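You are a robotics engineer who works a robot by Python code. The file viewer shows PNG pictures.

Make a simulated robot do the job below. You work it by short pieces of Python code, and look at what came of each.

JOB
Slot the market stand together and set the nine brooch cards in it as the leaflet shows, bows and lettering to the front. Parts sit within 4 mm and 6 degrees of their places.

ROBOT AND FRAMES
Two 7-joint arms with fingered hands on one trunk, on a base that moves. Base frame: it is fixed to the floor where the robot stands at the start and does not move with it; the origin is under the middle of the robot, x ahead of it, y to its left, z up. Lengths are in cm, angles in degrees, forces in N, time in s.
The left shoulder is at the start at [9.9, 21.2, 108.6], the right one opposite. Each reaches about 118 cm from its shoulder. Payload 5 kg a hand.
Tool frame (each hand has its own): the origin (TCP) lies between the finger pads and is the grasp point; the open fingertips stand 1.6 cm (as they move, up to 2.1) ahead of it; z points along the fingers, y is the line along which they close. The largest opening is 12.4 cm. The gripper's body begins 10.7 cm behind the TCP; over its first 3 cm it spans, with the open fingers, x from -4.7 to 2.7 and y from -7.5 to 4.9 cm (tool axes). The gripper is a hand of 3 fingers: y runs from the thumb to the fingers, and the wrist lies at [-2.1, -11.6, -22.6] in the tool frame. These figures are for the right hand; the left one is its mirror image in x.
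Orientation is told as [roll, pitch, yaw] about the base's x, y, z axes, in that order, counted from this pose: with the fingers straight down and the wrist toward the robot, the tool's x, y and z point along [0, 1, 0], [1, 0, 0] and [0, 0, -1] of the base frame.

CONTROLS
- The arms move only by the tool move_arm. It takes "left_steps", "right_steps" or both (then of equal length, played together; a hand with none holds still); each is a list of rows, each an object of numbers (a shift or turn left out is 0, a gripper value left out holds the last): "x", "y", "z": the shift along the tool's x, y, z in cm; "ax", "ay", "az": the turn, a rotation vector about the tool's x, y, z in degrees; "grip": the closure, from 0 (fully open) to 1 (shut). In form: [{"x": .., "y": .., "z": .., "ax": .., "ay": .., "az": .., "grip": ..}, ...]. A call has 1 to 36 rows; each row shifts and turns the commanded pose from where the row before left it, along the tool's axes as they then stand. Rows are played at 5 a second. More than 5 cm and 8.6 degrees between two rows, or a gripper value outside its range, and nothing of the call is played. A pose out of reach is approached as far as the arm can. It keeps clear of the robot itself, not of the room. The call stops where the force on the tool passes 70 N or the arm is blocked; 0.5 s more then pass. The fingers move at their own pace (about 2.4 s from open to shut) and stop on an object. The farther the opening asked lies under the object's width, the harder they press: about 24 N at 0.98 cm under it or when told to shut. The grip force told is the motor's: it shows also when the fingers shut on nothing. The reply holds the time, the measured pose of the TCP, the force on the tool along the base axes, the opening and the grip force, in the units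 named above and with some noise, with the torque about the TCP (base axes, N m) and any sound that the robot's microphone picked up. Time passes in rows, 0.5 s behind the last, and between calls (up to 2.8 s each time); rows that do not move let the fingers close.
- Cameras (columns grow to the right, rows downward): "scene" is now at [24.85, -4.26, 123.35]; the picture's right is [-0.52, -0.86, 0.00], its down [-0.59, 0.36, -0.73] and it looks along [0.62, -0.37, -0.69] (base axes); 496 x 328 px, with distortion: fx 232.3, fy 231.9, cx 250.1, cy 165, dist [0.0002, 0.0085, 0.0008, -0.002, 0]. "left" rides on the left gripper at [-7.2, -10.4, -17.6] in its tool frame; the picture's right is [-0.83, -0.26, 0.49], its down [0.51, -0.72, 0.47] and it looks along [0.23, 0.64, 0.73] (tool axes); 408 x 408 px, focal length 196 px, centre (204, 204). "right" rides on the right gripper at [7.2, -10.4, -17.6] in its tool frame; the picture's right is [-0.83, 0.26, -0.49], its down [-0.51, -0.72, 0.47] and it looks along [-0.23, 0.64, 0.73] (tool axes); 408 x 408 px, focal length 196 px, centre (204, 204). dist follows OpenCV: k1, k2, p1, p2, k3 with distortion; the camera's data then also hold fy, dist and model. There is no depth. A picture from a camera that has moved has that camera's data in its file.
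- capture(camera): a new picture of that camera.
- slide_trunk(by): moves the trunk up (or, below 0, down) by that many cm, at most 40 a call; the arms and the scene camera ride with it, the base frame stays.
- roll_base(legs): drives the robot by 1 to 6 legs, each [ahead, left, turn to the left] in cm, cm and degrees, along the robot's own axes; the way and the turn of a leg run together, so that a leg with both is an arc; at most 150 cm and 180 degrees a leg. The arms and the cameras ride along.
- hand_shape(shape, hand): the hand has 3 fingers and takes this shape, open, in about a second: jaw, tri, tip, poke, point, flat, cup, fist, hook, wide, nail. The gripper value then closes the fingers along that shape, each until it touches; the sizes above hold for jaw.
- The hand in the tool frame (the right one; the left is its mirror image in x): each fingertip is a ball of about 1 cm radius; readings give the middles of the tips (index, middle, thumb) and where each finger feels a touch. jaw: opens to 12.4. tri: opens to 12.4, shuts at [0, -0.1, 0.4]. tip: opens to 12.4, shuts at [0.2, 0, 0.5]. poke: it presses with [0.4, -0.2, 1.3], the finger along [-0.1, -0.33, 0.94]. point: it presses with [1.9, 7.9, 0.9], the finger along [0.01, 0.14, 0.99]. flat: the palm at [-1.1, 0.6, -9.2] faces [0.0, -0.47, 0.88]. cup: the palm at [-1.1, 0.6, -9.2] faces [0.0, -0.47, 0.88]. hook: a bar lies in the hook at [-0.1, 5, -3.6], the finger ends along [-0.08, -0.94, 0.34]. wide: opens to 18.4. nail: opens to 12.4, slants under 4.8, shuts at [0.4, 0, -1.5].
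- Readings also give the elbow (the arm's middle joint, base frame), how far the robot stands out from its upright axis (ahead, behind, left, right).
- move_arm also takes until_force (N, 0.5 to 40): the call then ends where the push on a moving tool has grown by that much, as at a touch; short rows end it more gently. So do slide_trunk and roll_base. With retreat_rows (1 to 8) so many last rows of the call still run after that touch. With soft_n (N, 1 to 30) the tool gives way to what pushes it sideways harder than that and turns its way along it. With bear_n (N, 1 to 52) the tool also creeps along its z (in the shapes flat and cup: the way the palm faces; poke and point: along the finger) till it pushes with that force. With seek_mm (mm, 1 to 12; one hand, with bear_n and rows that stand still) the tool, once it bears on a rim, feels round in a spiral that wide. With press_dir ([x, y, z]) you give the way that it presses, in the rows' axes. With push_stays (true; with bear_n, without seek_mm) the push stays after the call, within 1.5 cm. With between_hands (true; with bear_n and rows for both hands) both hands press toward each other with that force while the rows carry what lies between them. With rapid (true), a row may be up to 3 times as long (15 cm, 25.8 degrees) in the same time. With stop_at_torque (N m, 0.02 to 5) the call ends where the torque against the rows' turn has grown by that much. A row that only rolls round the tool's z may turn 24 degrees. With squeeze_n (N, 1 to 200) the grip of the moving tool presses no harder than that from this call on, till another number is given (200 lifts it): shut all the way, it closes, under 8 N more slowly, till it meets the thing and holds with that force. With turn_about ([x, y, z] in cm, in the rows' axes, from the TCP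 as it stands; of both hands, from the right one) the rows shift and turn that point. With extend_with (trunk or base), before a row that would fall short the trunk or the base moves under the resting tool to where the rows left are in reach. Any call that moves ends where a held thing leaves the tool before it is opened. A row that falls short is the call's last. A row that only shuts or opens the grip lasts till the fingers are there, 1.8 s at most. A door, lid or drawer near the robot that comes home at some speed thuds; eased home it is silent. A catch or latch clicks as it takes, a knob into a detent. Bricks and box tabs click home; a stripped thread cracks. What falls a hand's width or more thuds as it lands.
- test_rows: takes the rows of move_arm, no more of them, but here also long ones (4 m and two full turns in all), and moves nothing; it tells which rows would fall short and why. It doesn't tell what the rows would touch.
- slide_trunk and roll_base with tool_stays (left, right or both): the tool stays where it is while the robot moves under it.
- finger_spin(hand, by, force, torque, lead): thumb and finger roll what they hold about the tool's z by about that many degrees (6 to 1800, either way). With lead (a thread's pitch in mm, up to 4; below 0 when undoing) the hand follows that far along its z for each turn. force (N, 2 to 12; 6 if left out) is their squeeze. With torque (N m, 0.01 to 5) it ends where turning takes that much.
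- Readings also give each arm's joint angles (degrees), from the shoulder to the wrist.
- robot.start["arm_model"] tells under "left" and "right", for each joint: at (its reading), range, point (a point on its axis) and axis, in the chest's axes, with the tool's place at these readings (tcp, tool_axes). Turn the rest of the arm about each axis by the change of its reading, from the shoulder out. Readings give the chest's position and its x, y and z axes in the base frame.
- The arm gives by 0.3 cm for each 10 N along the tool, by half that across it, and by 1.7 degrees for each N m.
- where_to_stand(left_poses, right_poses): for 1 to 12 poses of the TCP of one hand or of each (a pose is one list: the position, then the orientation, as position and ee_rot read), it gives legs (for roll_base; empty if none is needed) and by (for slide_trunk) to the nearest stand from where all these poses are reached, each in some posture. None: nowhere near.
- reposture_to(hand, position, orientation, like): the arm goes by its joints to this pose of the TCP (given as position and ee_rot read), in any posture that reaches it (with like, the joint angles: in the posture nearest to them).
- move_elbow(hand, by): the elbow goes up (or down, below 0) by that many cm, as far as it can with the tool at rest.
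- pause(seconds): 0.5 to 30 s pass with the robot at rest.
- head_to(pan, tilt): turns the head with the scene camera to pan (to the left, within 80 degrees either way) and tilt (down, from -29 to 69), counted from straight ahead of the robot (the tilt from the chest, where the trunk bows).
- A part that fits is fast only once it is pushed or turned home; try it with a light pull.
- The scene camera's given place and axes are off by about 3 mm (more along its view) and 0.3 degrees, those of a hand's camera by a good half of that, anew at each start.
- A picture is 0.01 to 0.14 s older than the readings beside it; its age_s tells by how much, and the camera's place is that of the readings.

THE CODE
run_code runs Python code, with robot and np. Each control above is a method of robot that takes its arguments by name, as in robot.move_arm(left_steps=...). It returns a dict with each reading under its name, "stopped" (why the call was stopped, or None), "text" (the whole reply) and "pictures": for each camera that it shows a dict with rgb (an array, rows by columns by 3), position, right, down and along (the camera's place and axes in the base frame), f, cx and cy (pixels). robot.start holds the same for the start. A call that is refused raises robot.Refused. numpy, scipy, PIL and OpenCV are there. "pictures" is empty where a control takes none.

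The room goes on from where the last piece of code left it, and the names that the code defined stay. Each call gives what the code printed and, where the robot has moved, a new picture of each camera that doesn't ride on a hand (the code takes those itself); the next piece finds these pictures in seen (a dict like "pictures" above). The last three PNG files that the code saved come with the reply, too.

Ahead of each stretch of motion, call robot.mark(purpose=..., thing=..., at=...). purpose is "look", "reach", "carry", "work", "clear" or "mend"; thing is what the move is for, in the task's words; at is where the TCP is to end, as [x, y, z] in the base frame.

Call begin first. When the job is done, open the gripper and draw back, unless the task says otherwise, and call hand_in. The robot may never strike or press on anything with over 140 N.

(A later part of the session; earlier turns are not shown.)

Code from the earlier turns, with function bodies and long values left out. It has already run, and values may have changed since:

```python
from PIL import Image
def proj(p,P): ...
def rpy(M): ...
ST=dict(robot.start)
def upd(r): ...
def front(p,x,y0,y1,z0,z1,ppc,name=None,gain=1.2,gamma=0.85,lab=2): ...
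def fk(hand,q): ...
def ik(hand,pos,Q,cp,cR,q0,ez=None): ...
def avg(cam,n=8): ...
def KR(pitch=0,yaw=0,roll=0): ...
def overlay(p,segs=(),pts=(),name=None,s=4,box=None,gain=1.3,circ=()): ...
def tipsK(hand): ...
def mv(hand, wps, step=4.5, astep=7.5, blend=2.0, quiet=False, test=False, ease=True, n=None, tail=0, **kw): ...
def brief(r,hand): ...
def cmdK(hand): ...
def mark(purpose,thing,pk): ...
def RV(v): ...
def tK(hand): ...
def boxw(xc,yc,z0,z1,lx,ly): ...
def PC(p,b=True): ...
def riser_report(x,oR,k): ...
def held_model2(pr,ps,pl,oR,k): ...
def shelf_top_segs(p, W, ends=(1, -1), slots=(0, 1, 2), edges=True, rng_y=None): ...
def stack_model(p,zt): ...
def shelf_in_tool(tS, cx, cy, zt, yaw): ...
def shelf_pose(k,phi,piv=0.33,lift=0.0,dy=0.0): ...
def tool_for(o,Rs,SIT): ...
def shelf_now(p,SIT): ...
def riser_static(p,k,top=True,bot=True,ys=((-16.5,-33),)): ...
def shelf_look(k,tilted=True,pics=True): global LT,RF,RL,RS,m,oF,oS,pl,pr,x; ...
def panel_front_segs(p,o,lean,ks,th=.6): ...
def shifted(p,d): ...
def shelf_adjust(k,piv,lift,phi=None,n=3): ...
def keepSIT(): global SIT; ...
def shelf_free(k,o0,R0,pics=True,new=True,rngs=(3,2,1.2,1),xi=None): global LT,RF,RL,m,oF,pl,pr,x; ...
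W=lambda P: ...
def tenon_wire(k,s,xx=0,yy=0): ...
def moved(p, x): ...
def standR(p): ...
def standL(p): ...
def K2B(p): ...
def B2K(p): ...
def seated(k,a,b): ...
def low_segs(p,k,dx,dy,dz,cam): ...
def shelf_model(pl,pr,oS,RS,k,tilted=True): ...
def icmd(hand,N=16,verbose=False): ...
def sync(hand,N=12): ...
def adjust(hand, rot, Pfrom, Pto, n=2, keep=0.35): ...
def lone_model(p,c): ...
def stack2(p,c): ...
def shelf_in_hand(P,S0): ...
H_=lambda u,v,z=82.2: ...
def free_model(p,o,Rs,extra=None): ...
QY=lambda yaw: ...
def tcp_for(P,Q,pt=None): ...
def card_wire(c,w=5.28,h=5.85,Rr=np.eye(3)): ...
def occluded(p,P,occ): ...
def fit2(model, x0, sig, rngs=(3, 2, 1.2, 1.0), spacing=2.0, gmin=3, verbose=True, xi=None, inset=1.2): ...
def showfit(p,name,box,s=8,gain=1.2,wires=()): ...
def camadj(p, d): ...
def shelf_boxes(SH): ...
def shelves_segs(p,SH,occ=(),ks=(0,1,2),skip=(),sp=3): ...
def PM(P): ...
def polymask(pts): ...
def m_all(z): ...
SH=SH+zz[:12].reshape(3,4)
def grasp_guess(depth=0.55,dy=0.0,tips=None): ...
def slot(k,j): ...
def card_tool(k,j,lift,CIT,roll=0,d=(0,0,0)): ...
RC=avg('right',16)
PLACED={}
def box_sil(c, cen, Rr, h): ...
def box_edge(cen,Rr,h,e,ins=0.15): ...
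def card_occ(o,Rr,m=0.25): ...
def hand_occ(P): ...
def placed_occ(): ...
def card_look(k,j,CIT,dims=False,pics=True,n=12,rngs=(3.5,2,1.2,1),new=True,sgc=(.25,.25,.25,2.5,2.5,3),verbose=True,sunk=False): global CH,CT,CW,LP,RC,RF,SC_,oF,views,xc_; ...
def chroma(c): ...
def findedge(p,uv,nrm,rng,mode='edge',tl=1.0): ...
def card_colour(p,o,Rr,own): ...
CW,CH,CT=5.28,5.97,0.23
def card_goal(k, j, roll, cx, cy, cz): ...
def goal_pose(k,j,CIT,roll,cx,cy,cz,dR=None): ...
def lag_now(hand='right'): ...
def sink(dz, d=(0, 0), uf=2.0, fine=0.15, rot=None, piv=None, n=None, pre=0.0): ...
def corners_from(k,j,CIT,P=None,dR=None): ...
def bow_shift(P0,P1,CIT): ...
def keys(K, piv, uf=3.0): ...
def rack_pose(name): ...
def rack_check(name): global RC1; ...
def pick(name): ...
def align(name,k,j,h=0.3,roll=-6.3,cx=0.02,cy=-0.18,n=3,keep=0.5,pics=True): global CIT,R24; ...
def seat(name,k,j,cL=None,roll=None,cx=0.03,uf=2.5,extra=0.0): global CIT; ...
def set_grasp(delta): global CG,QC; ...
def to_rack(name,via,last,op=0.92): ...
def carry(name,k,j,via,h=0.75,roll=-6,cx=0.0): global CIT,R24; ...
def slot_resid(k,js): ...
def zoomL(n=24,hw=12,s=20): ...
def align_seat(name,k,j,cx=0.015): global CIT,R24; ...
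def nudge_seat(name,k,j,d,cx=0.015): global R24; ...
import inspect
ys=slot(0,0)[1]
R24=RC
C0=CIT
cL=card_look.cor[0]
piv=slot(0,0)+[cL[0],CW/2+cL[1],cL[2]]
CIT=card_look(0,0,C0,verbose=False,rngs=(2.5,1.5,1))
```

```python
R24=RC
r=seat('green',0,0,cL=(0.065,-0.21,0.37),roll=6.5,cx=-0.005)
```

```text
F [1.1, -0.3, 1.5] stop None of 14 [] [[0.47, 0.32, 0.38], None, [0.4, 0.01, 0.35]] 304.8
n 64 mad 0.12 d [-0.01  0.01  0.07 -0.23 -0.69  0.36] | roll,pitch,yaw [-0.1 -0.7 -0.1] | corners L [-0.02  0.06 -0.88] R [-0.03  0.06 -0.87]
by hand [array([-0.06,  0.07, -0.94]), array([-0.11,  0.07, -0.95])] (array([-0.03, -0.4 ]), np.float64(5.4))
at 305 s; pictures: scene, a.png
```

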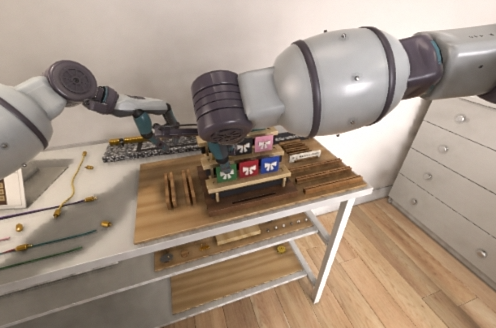

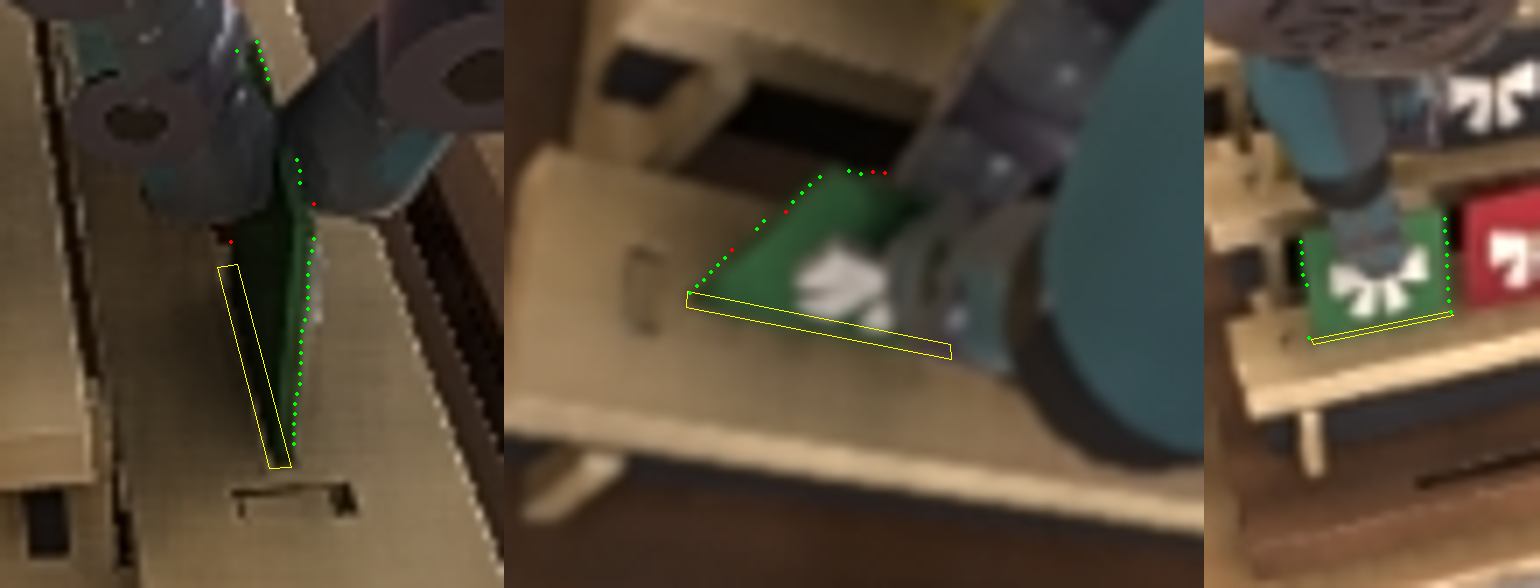

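```python
PLACED['green']=(0,0)
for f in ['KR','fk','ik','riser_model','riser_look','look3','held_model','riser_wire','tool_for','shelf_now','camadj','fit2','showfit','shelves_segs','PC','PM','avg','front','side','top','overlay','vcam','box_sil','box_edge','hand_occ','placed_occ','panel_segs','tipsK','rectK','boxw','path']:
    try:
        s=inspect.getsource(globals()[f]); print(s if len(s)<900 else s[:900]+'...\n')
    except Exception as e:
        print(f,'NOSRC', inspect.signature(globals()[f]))
```

```text
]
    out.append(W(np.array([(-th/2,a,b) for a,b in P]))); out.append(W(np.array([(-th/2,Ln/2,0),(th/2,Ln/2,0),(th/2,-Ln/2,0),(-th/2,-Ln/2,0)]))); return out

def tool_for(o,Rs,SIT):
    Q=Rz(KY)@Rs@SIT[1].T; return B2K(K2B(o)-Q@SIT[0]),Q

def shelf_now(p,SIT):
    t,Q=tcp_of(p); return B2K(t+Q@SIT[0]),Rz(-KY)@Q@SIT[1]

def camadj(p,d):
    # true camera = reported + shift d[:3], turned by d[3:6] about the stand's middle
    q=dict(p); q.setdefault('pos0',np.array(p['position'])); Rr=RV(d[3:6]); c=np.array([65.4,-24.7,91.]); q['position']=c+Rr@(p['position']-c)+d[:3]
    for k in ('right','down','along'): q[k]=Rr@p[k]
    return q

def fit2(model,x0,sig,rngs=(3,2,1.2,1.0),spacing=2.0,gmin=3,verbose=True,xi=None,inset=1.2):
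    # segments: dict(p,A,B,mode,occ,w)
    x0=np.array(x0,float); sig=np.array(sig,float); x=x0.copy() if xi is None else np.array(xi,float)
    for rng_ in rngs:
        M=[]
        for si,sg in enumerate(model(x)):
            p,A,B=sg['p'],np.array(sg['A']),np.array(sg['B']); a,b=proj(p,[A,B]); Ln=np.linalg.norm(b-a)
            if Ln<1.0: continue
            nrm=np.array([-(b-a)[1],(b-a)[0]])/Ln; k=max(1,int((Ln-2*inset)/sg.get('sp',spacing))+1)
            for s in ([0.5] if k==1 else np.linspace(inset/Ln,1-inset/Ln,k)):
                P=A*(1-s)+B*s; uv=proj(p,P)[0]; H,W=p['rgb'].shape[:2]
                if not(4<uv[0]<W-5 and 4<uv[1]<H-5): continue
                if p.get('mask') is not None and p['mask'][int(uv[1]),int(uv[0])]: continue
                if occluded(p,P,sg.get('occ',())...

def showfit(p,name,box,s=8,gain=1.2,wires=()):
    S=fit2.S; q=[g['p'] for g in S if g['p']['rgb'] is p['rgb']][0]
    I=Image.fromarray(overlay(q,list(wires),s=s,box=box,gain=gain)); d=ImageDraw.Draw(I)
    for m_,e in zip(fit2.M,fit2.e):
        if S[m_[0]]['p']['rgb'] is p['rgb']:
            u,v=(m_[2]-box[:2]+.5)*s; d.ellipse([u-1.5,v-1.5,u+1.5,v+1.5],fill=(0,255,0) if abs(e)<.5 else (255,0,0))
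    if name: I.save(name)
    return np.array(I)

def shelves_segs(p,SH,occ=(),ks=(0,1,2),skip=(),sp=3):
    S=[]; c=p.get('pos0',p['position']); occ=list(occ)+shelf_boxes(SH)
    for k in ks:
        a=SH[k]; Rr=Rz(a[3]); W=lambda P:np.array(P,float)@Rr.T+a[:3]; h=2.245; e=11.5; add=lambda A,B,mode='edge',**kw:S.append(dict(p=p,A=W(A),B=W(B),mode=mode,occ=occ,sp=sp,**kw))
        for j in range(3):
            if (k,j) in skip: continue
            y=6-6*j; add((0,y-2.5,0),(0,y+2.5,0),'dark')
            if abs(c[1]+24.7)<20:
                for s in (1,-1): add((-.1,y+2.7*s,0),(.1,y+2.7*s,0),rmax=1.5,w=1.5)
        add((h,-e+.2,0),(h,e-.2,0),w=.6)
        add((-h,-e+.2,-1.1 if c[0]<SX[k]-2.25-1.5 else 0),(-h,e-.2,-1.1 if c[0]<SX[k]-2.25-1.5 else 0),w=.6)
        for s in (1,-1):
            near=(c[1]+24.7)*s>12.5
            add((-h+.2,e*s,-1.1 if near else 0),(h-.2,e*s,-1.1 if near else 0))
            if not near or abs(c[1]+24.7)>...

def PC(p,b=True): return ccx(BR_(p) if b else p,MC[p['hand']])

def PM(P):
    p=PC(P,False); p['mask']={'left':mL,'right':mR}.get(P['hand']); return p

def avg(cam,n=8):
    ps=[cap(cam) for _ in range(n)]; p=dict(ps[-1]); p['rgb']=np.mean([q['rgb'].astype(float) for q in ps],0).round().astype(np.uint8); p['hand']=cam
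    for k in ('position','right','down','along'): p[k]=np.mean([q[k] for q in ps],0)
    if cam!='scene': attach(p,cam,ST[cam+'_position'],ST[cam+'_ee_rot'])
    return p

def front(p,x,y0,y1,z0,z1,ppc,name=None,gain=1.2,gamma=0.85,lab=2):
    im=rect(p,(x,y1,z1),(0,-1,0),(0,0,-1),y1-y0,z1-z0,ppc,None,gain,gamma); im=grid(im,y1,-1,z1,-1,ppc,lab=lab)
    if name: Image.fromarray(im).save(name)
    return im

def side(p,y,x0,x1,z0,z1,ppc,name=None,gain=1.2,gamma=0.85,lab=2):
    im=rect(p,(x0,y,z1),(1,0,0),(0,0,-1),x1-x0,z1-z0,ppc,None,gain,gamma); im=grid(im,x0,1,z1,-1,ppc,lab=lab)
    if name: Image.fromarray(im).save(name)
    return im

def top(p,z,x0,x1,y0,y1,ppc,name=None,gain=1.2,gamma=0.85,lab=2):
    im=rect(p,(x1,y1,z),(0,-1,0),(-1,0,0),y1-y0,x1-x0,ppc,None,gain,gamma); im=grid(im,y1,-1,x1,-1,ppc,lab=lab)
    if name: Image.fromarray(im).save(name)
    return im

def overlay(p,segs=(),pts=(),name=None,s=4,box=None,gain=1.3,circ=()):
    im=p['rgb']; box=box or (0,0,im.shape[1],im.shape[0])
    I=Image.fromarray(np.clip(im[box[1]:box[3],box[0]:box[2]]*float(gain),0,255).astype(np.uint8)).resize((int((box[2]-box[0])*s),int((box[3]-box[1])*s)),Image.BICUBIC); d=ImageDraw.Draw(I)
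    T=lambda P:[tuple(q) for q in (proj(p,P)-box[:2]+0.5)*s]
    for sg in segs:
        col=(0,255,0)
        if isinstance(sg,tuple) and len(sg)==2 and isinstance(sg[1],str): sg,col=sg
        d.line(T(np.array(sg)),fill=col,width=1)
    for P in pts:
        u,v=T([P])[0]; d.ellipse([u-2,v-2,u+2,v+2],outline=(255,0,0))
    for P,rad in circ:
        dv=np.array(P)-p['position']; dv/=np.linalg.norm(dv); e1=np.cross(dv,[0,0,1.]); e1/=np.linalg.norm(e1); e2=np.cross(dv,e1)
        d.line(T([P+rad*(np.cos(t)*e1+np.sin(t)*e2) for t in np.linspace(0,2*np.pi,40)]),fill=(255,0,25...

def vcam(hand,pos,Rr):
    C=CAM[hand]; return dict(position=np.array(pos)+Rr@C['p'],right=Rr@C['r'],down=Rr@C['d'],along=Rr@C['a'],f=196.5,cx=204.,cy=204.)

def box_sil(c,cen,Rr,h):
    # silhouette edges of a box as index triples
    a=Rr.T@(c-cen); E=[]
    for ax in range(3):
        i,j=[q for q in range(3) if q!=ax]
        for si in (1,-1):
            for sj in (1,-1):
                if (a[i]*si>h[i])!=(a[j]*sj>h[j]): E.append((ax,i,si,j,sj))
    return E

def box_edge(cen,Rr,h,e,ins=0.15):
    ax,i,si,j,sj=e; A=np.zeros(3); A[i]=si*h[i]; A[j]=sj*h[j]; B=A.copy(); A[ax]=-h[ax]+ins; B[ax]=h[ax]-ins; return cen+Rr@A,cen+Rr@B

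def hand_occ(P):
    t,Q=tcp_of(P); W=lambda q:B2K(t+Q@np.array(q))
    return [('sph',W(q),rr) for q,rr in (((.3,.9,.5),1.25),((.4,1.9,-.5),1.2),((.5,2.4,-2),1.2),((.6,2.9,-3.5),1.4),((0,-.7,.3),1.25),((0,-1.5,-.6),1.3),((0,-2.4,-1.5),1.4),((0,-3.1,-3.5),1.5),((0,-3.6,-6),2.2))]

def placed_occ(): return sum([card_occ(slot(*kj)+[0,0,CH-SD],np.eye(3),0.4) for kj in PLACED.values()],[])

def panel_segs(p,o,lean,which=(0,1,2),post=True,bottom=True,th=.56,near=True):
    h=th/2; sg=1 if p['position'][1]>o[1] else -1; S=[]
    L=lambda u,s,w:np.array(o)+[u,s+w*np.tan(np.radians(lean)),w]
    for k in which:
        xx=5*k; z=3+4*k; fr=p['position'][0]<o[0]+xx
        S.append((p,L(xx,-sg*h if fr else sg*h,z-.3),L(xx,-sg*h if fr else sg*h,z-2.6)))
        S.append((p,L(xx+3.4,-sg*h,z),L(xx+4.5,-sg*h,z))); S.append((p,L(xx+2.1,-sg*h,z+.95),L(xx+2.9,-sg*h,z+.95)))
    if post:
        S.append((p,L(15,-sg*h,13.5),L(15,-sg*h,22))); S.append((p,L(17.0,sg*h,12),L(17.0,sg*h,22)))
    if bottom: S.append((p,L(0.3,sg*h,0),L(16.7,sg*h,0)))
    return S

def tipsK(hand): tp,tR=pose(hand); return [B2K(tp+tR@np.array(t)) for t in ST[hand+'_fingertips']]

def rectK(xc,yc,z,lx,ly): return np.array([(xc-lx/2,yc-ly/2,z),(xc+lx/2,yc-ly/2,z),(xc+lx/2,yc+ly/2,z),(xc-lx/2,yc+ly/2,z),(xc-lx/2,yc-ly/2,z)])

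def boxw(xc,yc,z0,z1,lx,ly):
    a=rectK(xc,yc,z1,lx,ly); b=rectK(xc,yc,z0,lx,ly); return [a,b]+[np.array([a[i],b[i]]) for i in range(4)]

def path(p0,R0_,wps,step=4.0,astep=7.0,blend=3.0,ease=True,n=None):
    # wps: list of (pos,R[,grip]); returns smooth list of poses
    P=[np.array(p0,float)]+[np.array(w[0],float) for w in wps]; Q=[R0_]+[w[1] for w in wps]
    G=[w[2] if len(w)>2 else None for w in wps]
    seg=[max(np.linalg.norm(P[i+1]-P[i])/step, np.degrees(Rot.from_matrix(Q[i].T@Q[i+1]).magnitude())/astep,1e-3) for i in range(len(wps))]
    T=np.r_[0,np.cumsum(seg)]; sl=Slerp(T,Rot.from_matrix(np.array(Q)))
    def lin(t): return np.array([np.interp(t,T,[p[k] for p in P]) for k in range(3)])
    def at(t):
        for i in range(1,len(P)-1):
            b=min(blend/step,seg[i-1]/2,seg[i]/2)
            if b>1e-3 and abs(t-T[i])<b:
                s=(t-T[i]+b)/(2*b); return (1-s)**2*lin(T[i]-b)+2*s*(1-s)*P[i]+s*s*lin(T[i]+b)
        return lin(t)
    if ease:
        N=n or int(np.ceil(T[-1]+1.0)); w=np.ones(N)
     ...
at 305 s; pictures: none, as the robot has not moved
```

```python
cp=np.array(ST['chest position']); cR=np.array(ST['chest axes']).T; q0=np.array(ST['right_joint angles'])
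print((cp+cR@fk('right',q0)[0]).round(1),ST['right_position'])
def tq(nm,pk,Q,q=q0):
    q,e,m,el=ik('right',K2B(pk),Q,cp,cR,q,ez=119); print(nm,q.round(0),round(e,2),round(m,1),el.round(0)); return q
QJ=KR(-6,0,-9.5); print(rpy(QJ))
q=tq('hdr pick',(83.4,-48.3,85),QJ); q=tq('hdr up',(80,-48,105),QJ,q); q=tq('hdr hover',(73.75,-24.7,110),QJ,q); q=tq('hdr seat',(73.75,-24.7,105),QJ,q)
for pit in (0,-15,-30):
    QS=KR(pit,90,0); print(pit,QS.round(2).T)
    q1=tq('strip pick',(70.6,-48.3,83.5),QS,q); q1=tq('strip seat',(56.1,-24.7,84),QS,q1)
for pit in (0,-30):
    QS=KR(pit,-90,0)
    q1=tq('strip pick -90',(70.6,-48.3,83.5),QS,q); q1=tq('strip seat -90',(56.1,-24.7,84),QS,q1)
Lp=PM(avg('left',8)); Image.fromarray(overlay(Lp,s=3)).save('a.png')
```

```text
[ 60.3 -18.7  91.6] [60.34, -18.67, 91.66]
[-9.55136712 -5.91741772 -0.3061782 ]
hdr pick [-39. 127.  64.  81.  66. -45.  41.] 0.0 19.8 [ 29. -62. 115.]
hdr up [-31. 124.  76.  84.  73. -63.  30.] 0.0 22.8 [ 25. -63. 120.]
hdr hover [-36. 136.  92.  97.  65. -84.  50.] 0.0 10.8 [ 33. -56. 121.]
hdr seat [-38. 135.  90. 100.  63. -81.  53.] 0.0 12.0 [ 33. -57. 119.]
0 [[-1.    0.02  0.  ]
 [ 0.02  1.    0.  ]
 [ 0.    0.   -1.  ]]
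strip pick [-40. 127.  60.  64. 144. -75. -91.] 0.0 19.5 [ 29. -62. 115.]
strip seat [-30. 125.  56. 106. 133. -49. -61.] 0.0 22.3 [ 26. -63. 119.]
-15 [[-0.97  0.02 -0.26]
 [ 0.02  1.    0.  ]
 [ 0.26 -0.01 -0.97]]
strip pick [-33. 121.  53.  77. 144. -58. -98.] 0.0 19.8 [ 24. -65. 117.]
strip seat [-27. 120.  53. 115. 118. -37. -57.] 0.0 27.1 [ 22. -66. 119.]
-30 [[-0.87  0.02 -0.5 ]
 [ 0.02  1.    0.  ]
 [ 0.5  -0.01 -0.87]]
strip pick [ -29.  115.   49.   87.  144.  -42. -107.] 0.0 19.8 [ 19. -68. 116.]
strip seat [-23. 116.  47. 123.  95. -24. -46.] 0.0 20.8 [ 19. -68. 119.]
strip pick -90 [-37. 133.  61.  87.  73. -97. 129.] 0.0 14.1 [ 32. -59. 117.]
strip seat -90 [ -33.  145.   61.  111.   89. -104.  162.] 0.0 1.7 [ 37. -50. 122.]
strip pick -90 [-43. 121.  68. 106.  47. -90. 154.] 0.0 18.4 [ 25. -65. 113.]
strip seat -90 [ -56.  134.   84.  126.   52. -115.  172.] 2.73 0.0 [ 33. -58. 107.]
at 305 s; pictures: a.png
```

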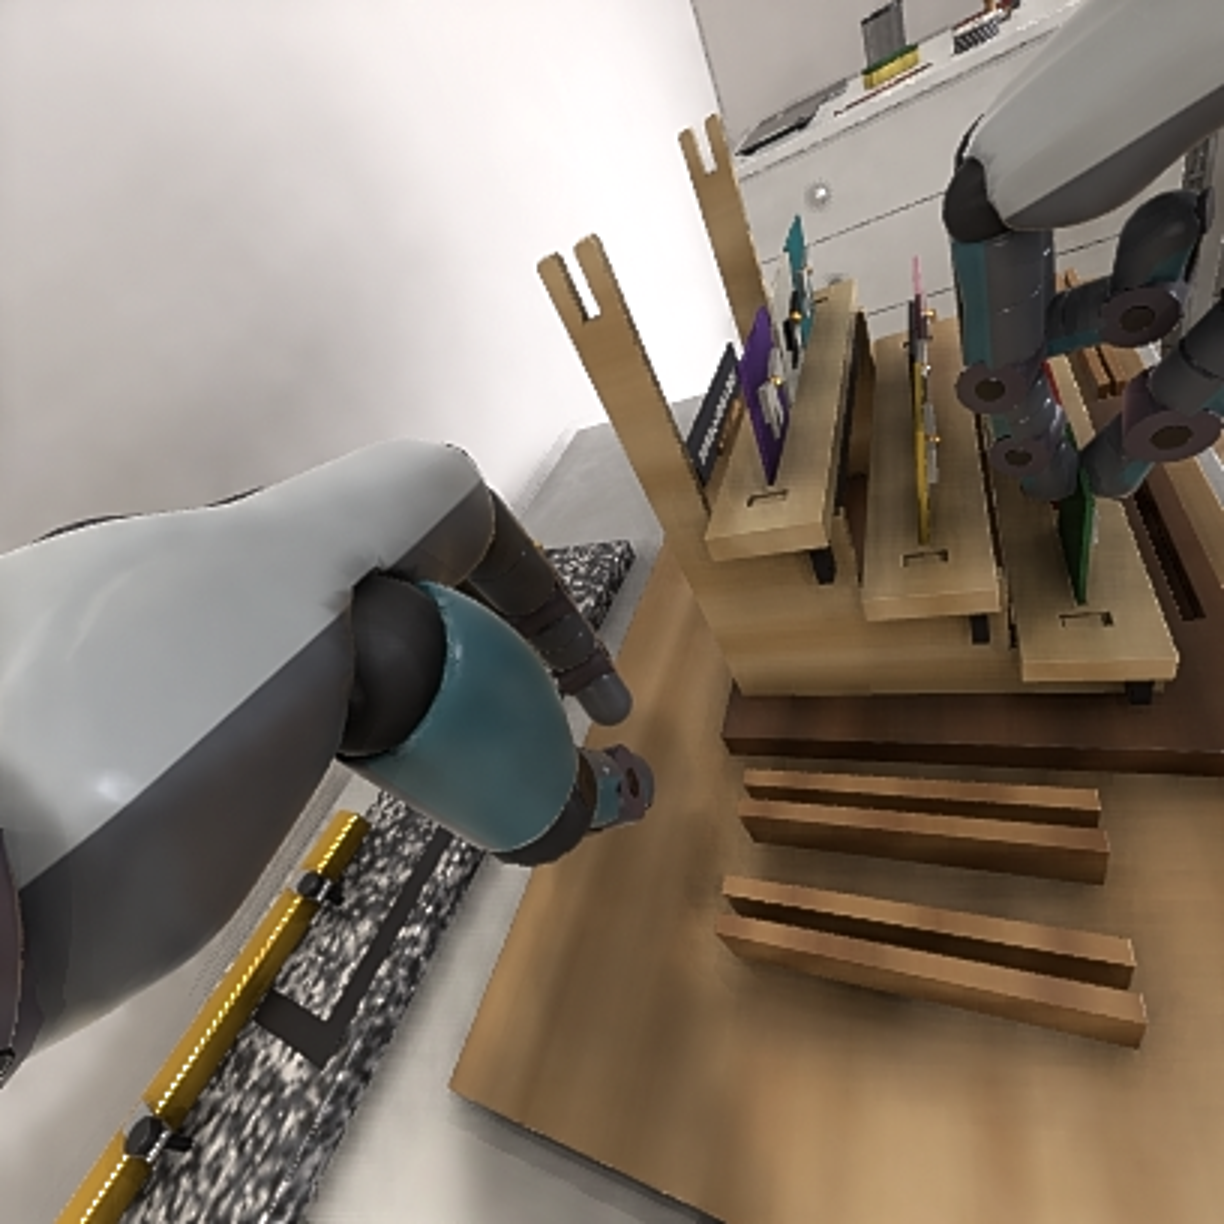

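```python
mark('clear','green brooch card',tK('right')+[0,0,2])
r=upd(robot.move_arm(right_steps=[{'grip':0.92}])); print('touch after opening',r.get('right_touch'),r['right_wrist_force']); sync('right'); c0,Qc=cmdK('right')
HH=np.array([81.5,-48.0,92.5]); mark('reach','header',HH)
wps=[(c0+[-.1,0,2.1],Qc),(c0+[-1.8,-1.5,3.4],Qc),((59,-38,96),Qc),((68,-46.5,96),QJ),(HH,QJ)]
t=mv('right',wps,step=4,astep=7,blend=3,test=True); assert 'every row' in t
r=mv('right',wps,step=4,astep=7,blend=3)
r=upd(robot.hand_shape(shape='jaw',hand='right')); brief(r,'right'); sync('right')
RH1=avg('right',8); SH1=avg('scene',8); LH1=avg('left',8)
def plate(cen,Ln,H,th=.6): return boxw(cen[0],cen[1],cen[2]-H,cen[2],th,Ln)
W=plate((83.39,-48.3,85.3),21.8,4)+plate((70.62,-48.3,83.75),12,2.5)
Image.fromarray(overlay(PC(RH1,False),W,s=3.5)).save('a.png')
Image.fromarray(overlay(PC(SH1,False),W,s=7,box=(180,75,380,215))).save('b.png')
```

```text
touch after opening None [-0.4, 0.1, 0.7]
14 every row is in reach
right fingertips at the last pose, as now bent (base frame): [[82.6, -48.1, 92.2], [80.1, -48.6, 98.6], [79.7, -48.3, 92.2]]
right K [ 81.45 -47.88  92.7 ] rot [-9.5, -5.7, -0.1] F [-0.3, 0.5, 0.2] M [-0.03, 0.0, 0.01] gap 1.07 gf 0.0 t 309.9 stop None []
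right K [ 81.43 -47.89  92.67] rot [-9.5, -5.7, -0.1] F [-1.5, 0.6, 0.7] M [-0.01, -0.03, -0.02] gap 11.57 gf 0.1 t 310.8 stop None []
at 318 s; pictures: scene, a.png, b.png
```

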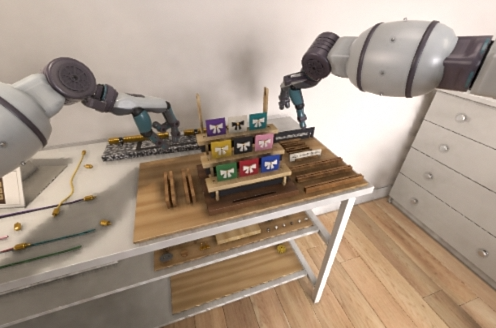

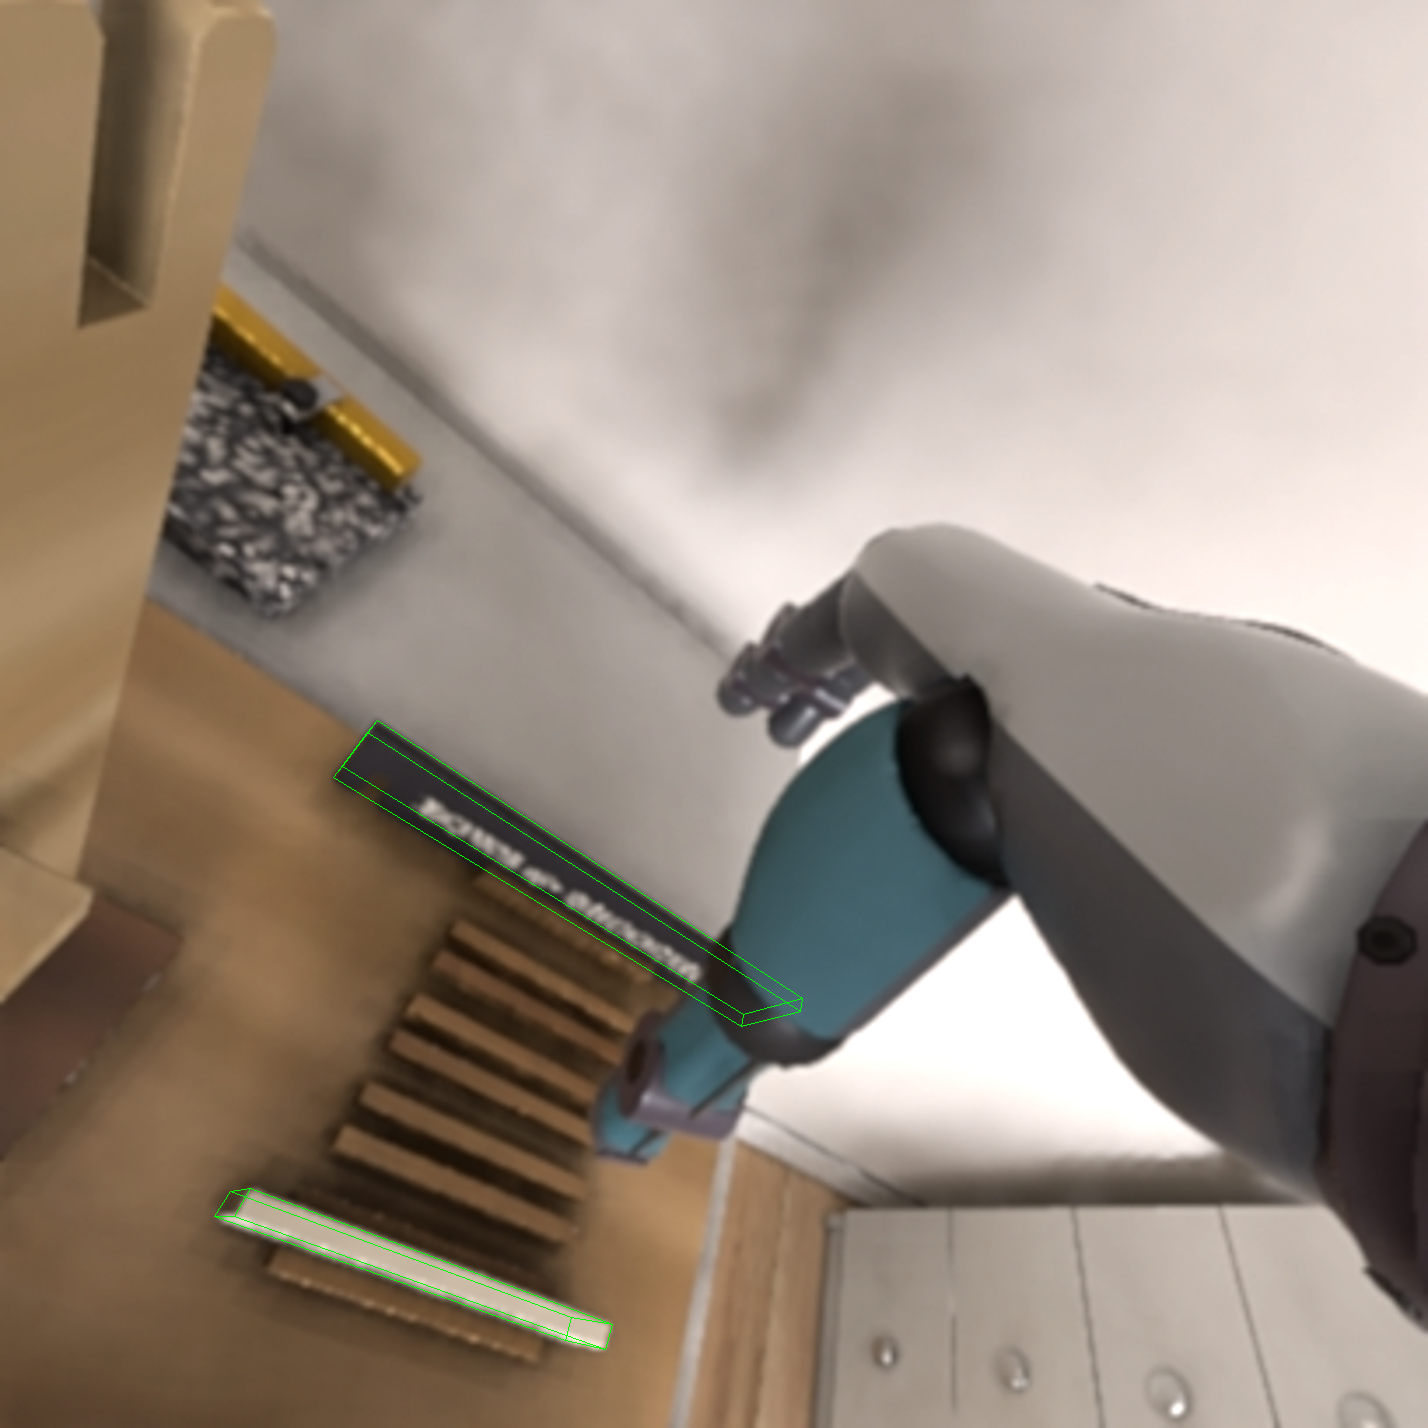

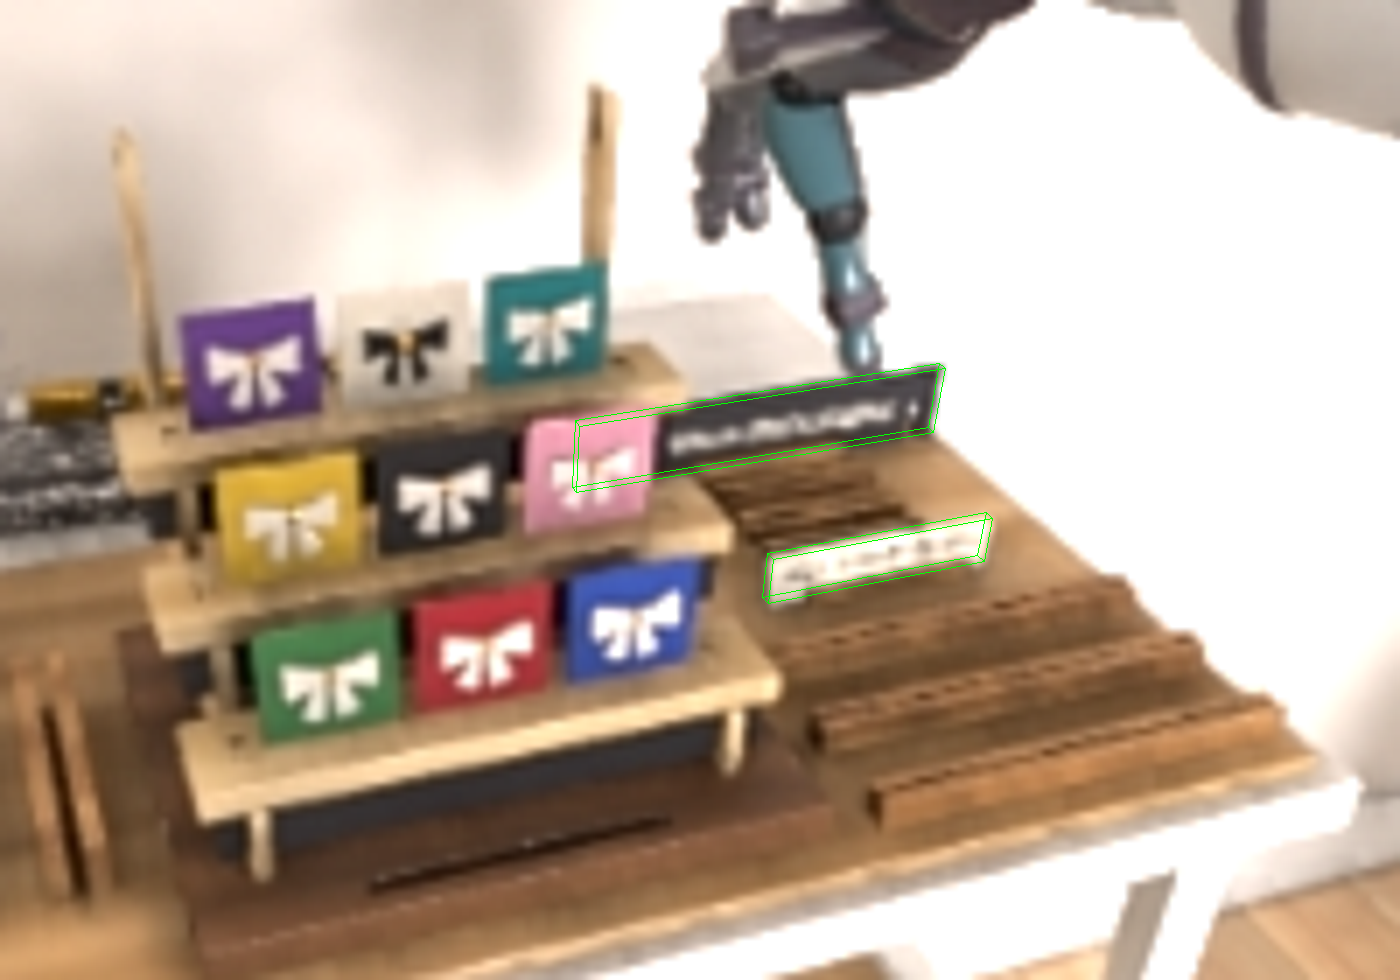

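```python
pr,ps,pl=PC(RH1,False),PC(SH1,False),PC(LH1,False)
print(pr['position'].round(2),pl['position'].round(2),ps['position'].round(2)); print(ST['right_fingertips'],ST['right_finger_gap'])
u=proj(pl,pr['position'])[0].astype(int); print(u)
A=overlay(pl,pts=[pr['position']],circ=[(pr['position'],2)],s=7,box=(max(0,u[0]-70),max(0,u[1]-50),u[0]+70,u[1]+70),gain=1.0)
u=proj(ps,pr['position'])[0].astype(int); print(u)
B=overlay(ps,pts=[pr['position']],circ=[(pr['position'],2)],s=9,box=(u[0]-50,u[1]-40,u[0]+70,u[1]+50),gain=1.0)
Image.fromarray(A).save('a.png'); Image.fromarray(B).save('b.png')
```

```text
[ 68.95 -37.88 108.14] [ 64.05   3.87 107.94] [ 13.22  -8.79 124.65]
[[0.81, 7.01, 0.43], [-1.43, 6.78, 0.47], [0.03, -7.09, 0.3]] 11.57
[263  -3]
[286  80]
at 318 s; pictures: a.png, b.png
```

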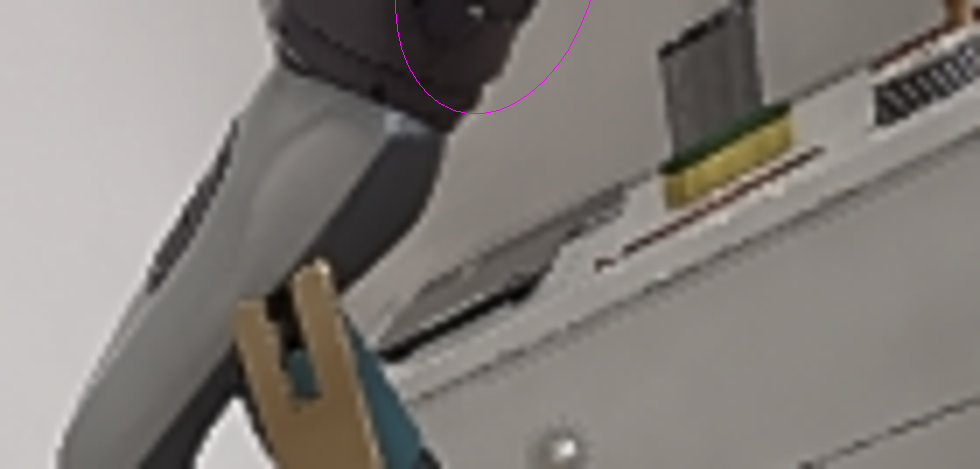

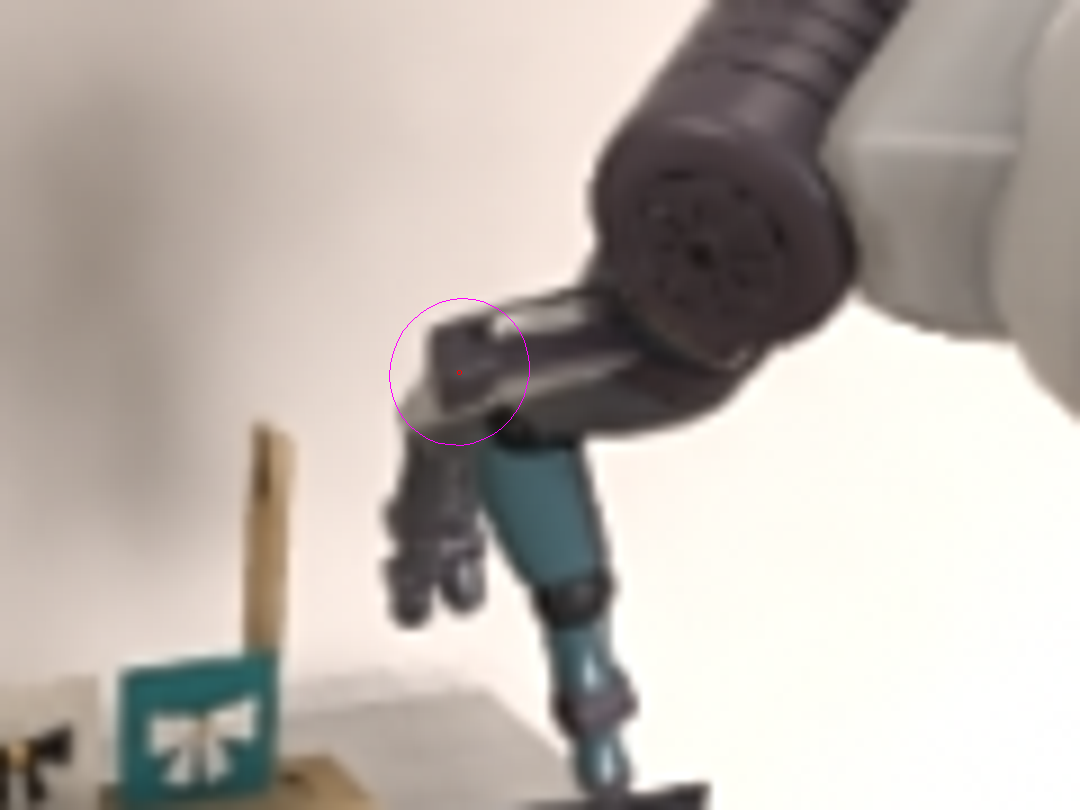

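```python
def plate_segs(p,o,Rr,Ln,H,th,occ=(),skip=lambda e:False,sp=2,w=1,notch=False):
    # o: middle of the top face
    h=np.array([th/2,Ln/2,H/2]); cen=o+Rr@[0,0,-H/2]; S=[]
    c=p.get('pos0',p['position'])
    for e in plate_segs.E.setdefault((id(p['rgb']),round(Ln)),box_sil(c,cen,Rr,h)):
        if skip(e): continue
        A,B=box_edge(cen,Rr,h,e,0.1); S.append(dict(p=p,A=A,B=B,occ=occ,sp=sp,w=w))
    return S
plate_segs.E={}
rack=[('box',np.array([70.62,-48.3,81.55]),np.eye(3),np.array([1.1,4.2,0.55]))]
prm=PM(RH1); prm['mask']=None
def m(x):
    o=np.array([70.62,-48.3,83.75])+x[:3]; Rr=RV(x[3:6]); a=shifted(prm,x[9:12]); b=shifted(ps,x[12:15])
    return plate_segs(a,o,Rr,*x[6:9],occ=rack)+plate_segs(b,o,Rr,*x[6:9],occ=rack)+shelves_segs(b,SH,placed_occ(),skip=list(PLACED.values()))
x=fit2(m,np.r_[np.zeros(6),12,2.5,.6,np.zeros(6)],np.r_[.3,.3,.2,1,3,1.5,.3,.2,.03,[.12]*6],rngs=(2.5,1.5,1)); print(fit2.sd.round(2))
XS=x
A=showfit(prm,None,(50,325,190,400),s=10,gain=1.0); u=proj(ps,[70.6,-48.3,83])[0].astype(int); B=showfit(ps,None,(u[0]-28,u[1]-15,u[0]+28,u[1]+15),s=25,gain=0.9)
Image.fromarray(np.vstack([A,B])).save('a.png')
Image.fromarray(np.vstack([front(prm,83.09,-60,-36,80,86.5,55,gain=1.6,gamma=0.7),front(ps,83.09,-60,-36,80,86.5,55),front(pl,83.09,-60,-36,80,86.5,55,gain=1.5)])).save('b.png')
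```

```text
n 160 mad 0.1 x [-0.03 -0.12 -0.09  0.11  0.49 -0.03 11.76  2.4   0.63  0.03 -0.01  0.02 -0.04  0.07 -0.05]
[0.1  0.1  0.09 0.59 0.66 0.08 0.09 0.11 0.02 0.1  0.08 0.11 0.08 0.04 0.06]
at 318 s; pictures: a.png, b.png
```

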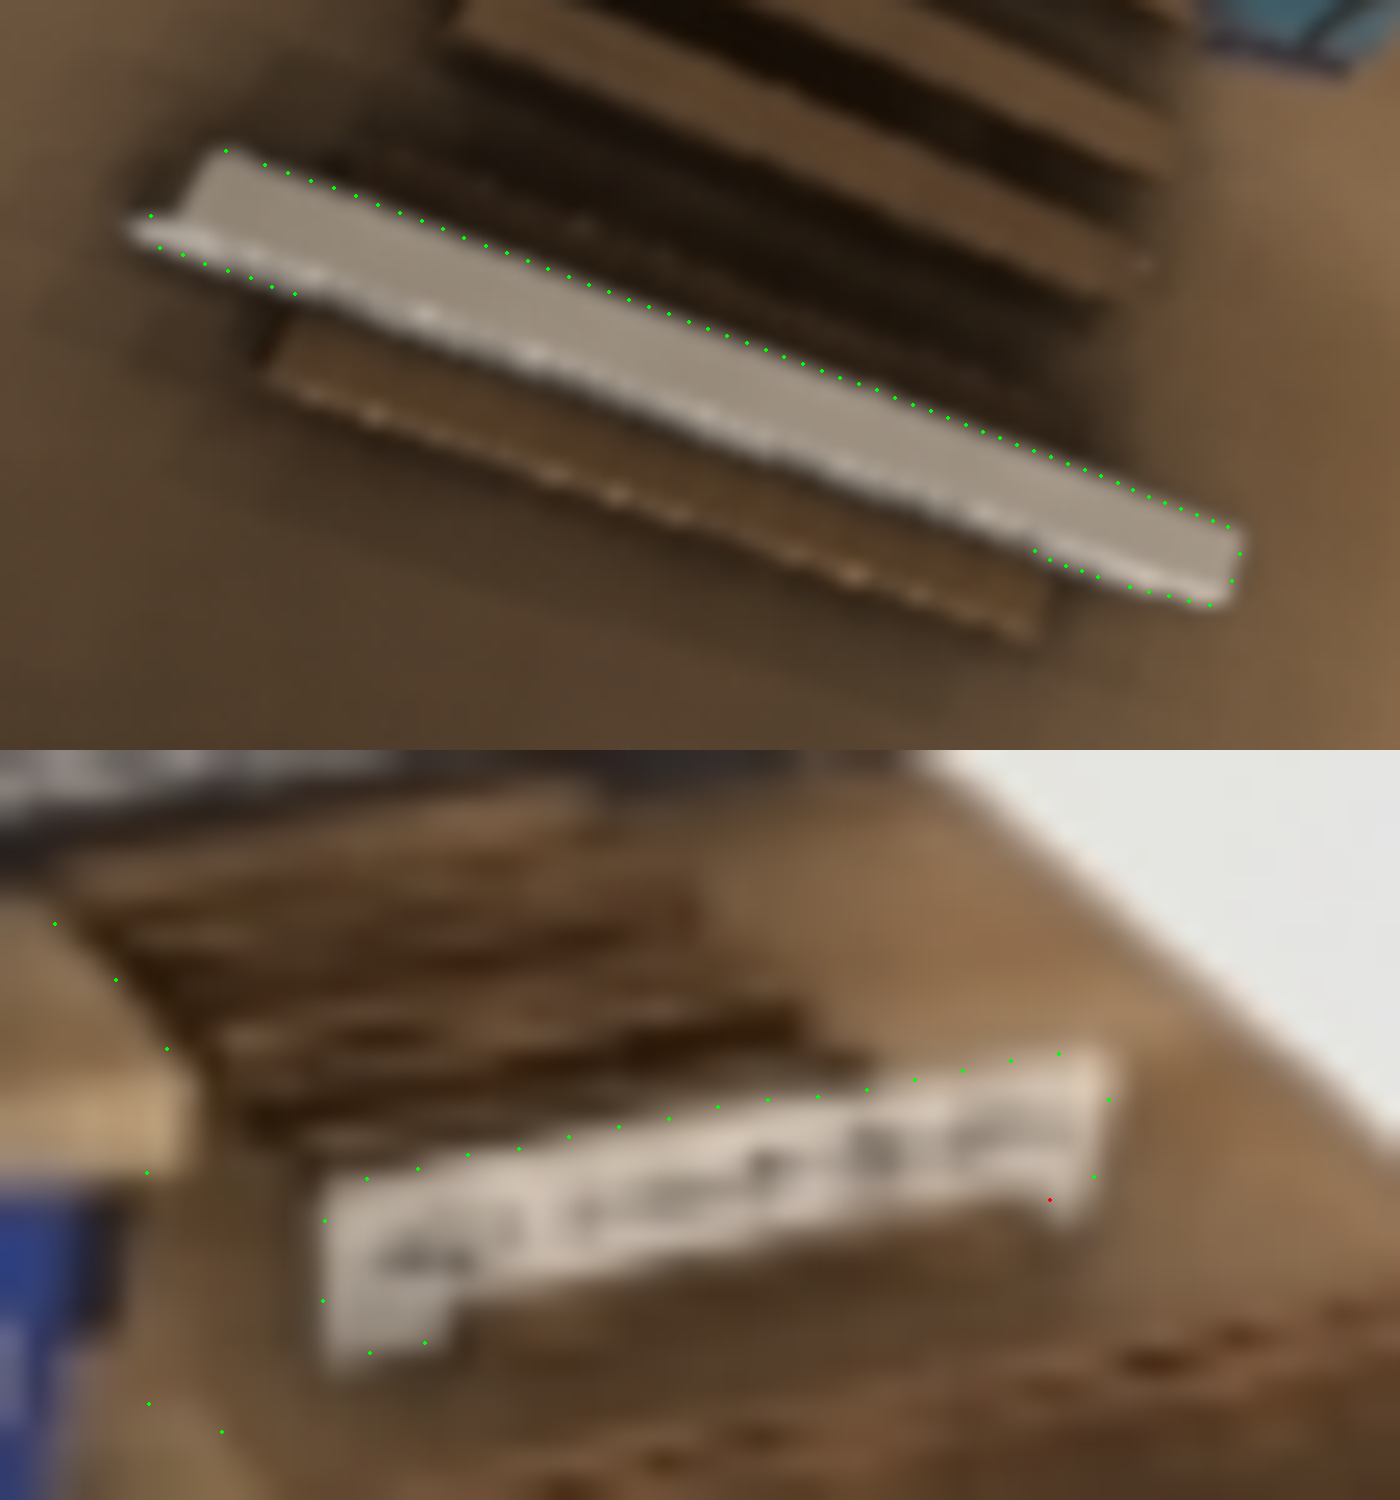

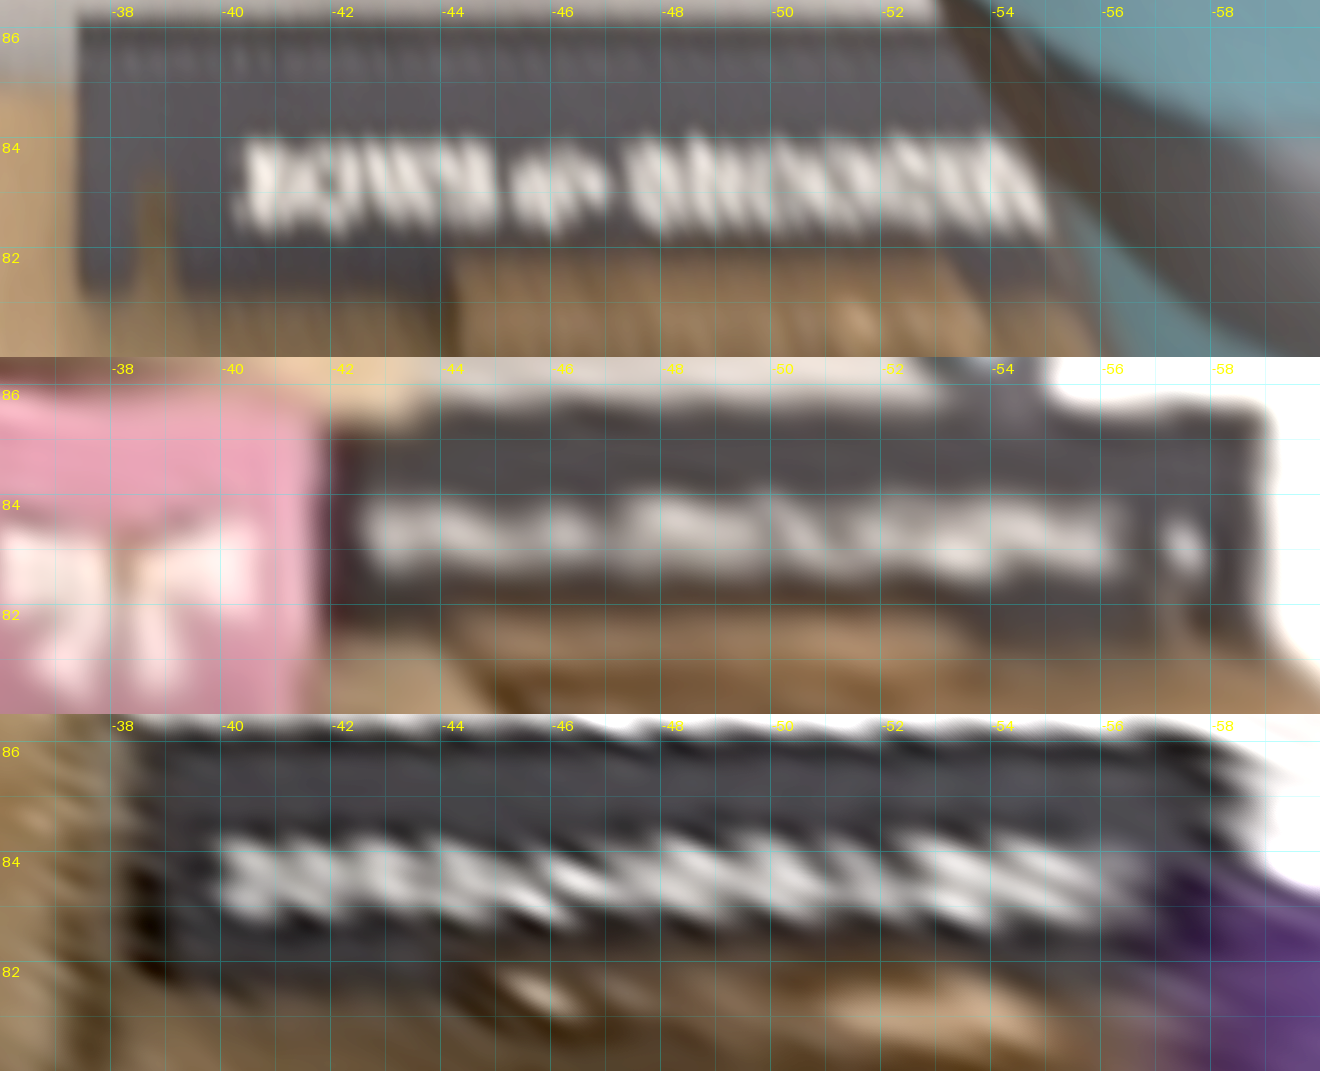

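```python
G=np.array([83.39,-48.2,84.9]); mark('reach','header',G)
r=mv('right',[((83.3,-48.2,88.5),QJ,0.8),(G,QJ,0.8)],step=1.2,blend=2,until_force=4); print(r['right_fingertips'])
assert not r['stopped']
RH2=avg('right',6); pr=PC(RH2,False)
Image.fromarray(overlay(pr,plate((83.39,-48.33,85.3),21.8,4.15),s=5,box=(20,120,320,340),gain=1.4)).save('a.png')
print([t.round(2) for t in tipsK('right')])
```

```text
right K [ 83.47 -48.2   84.88] rot [-9.5, -5.7, -0.1] F [0.4, -0.3, -0.3] M [-0.01, 0.03, 0.01] gap 2.61 gf 0.1 t 321.4 stop None []
[[0.77, 2.23, 0.51], [-1.51, 2.2, 0.59], [0.04, -2.28, 0.34]]
[array([ 85.74, -47.48,  84.47]), array([ 85.73, -49.74,  84.77]), array([ 81.24, -48.27,  84.31])]
at 321 s; pictures: scene, a.png
```

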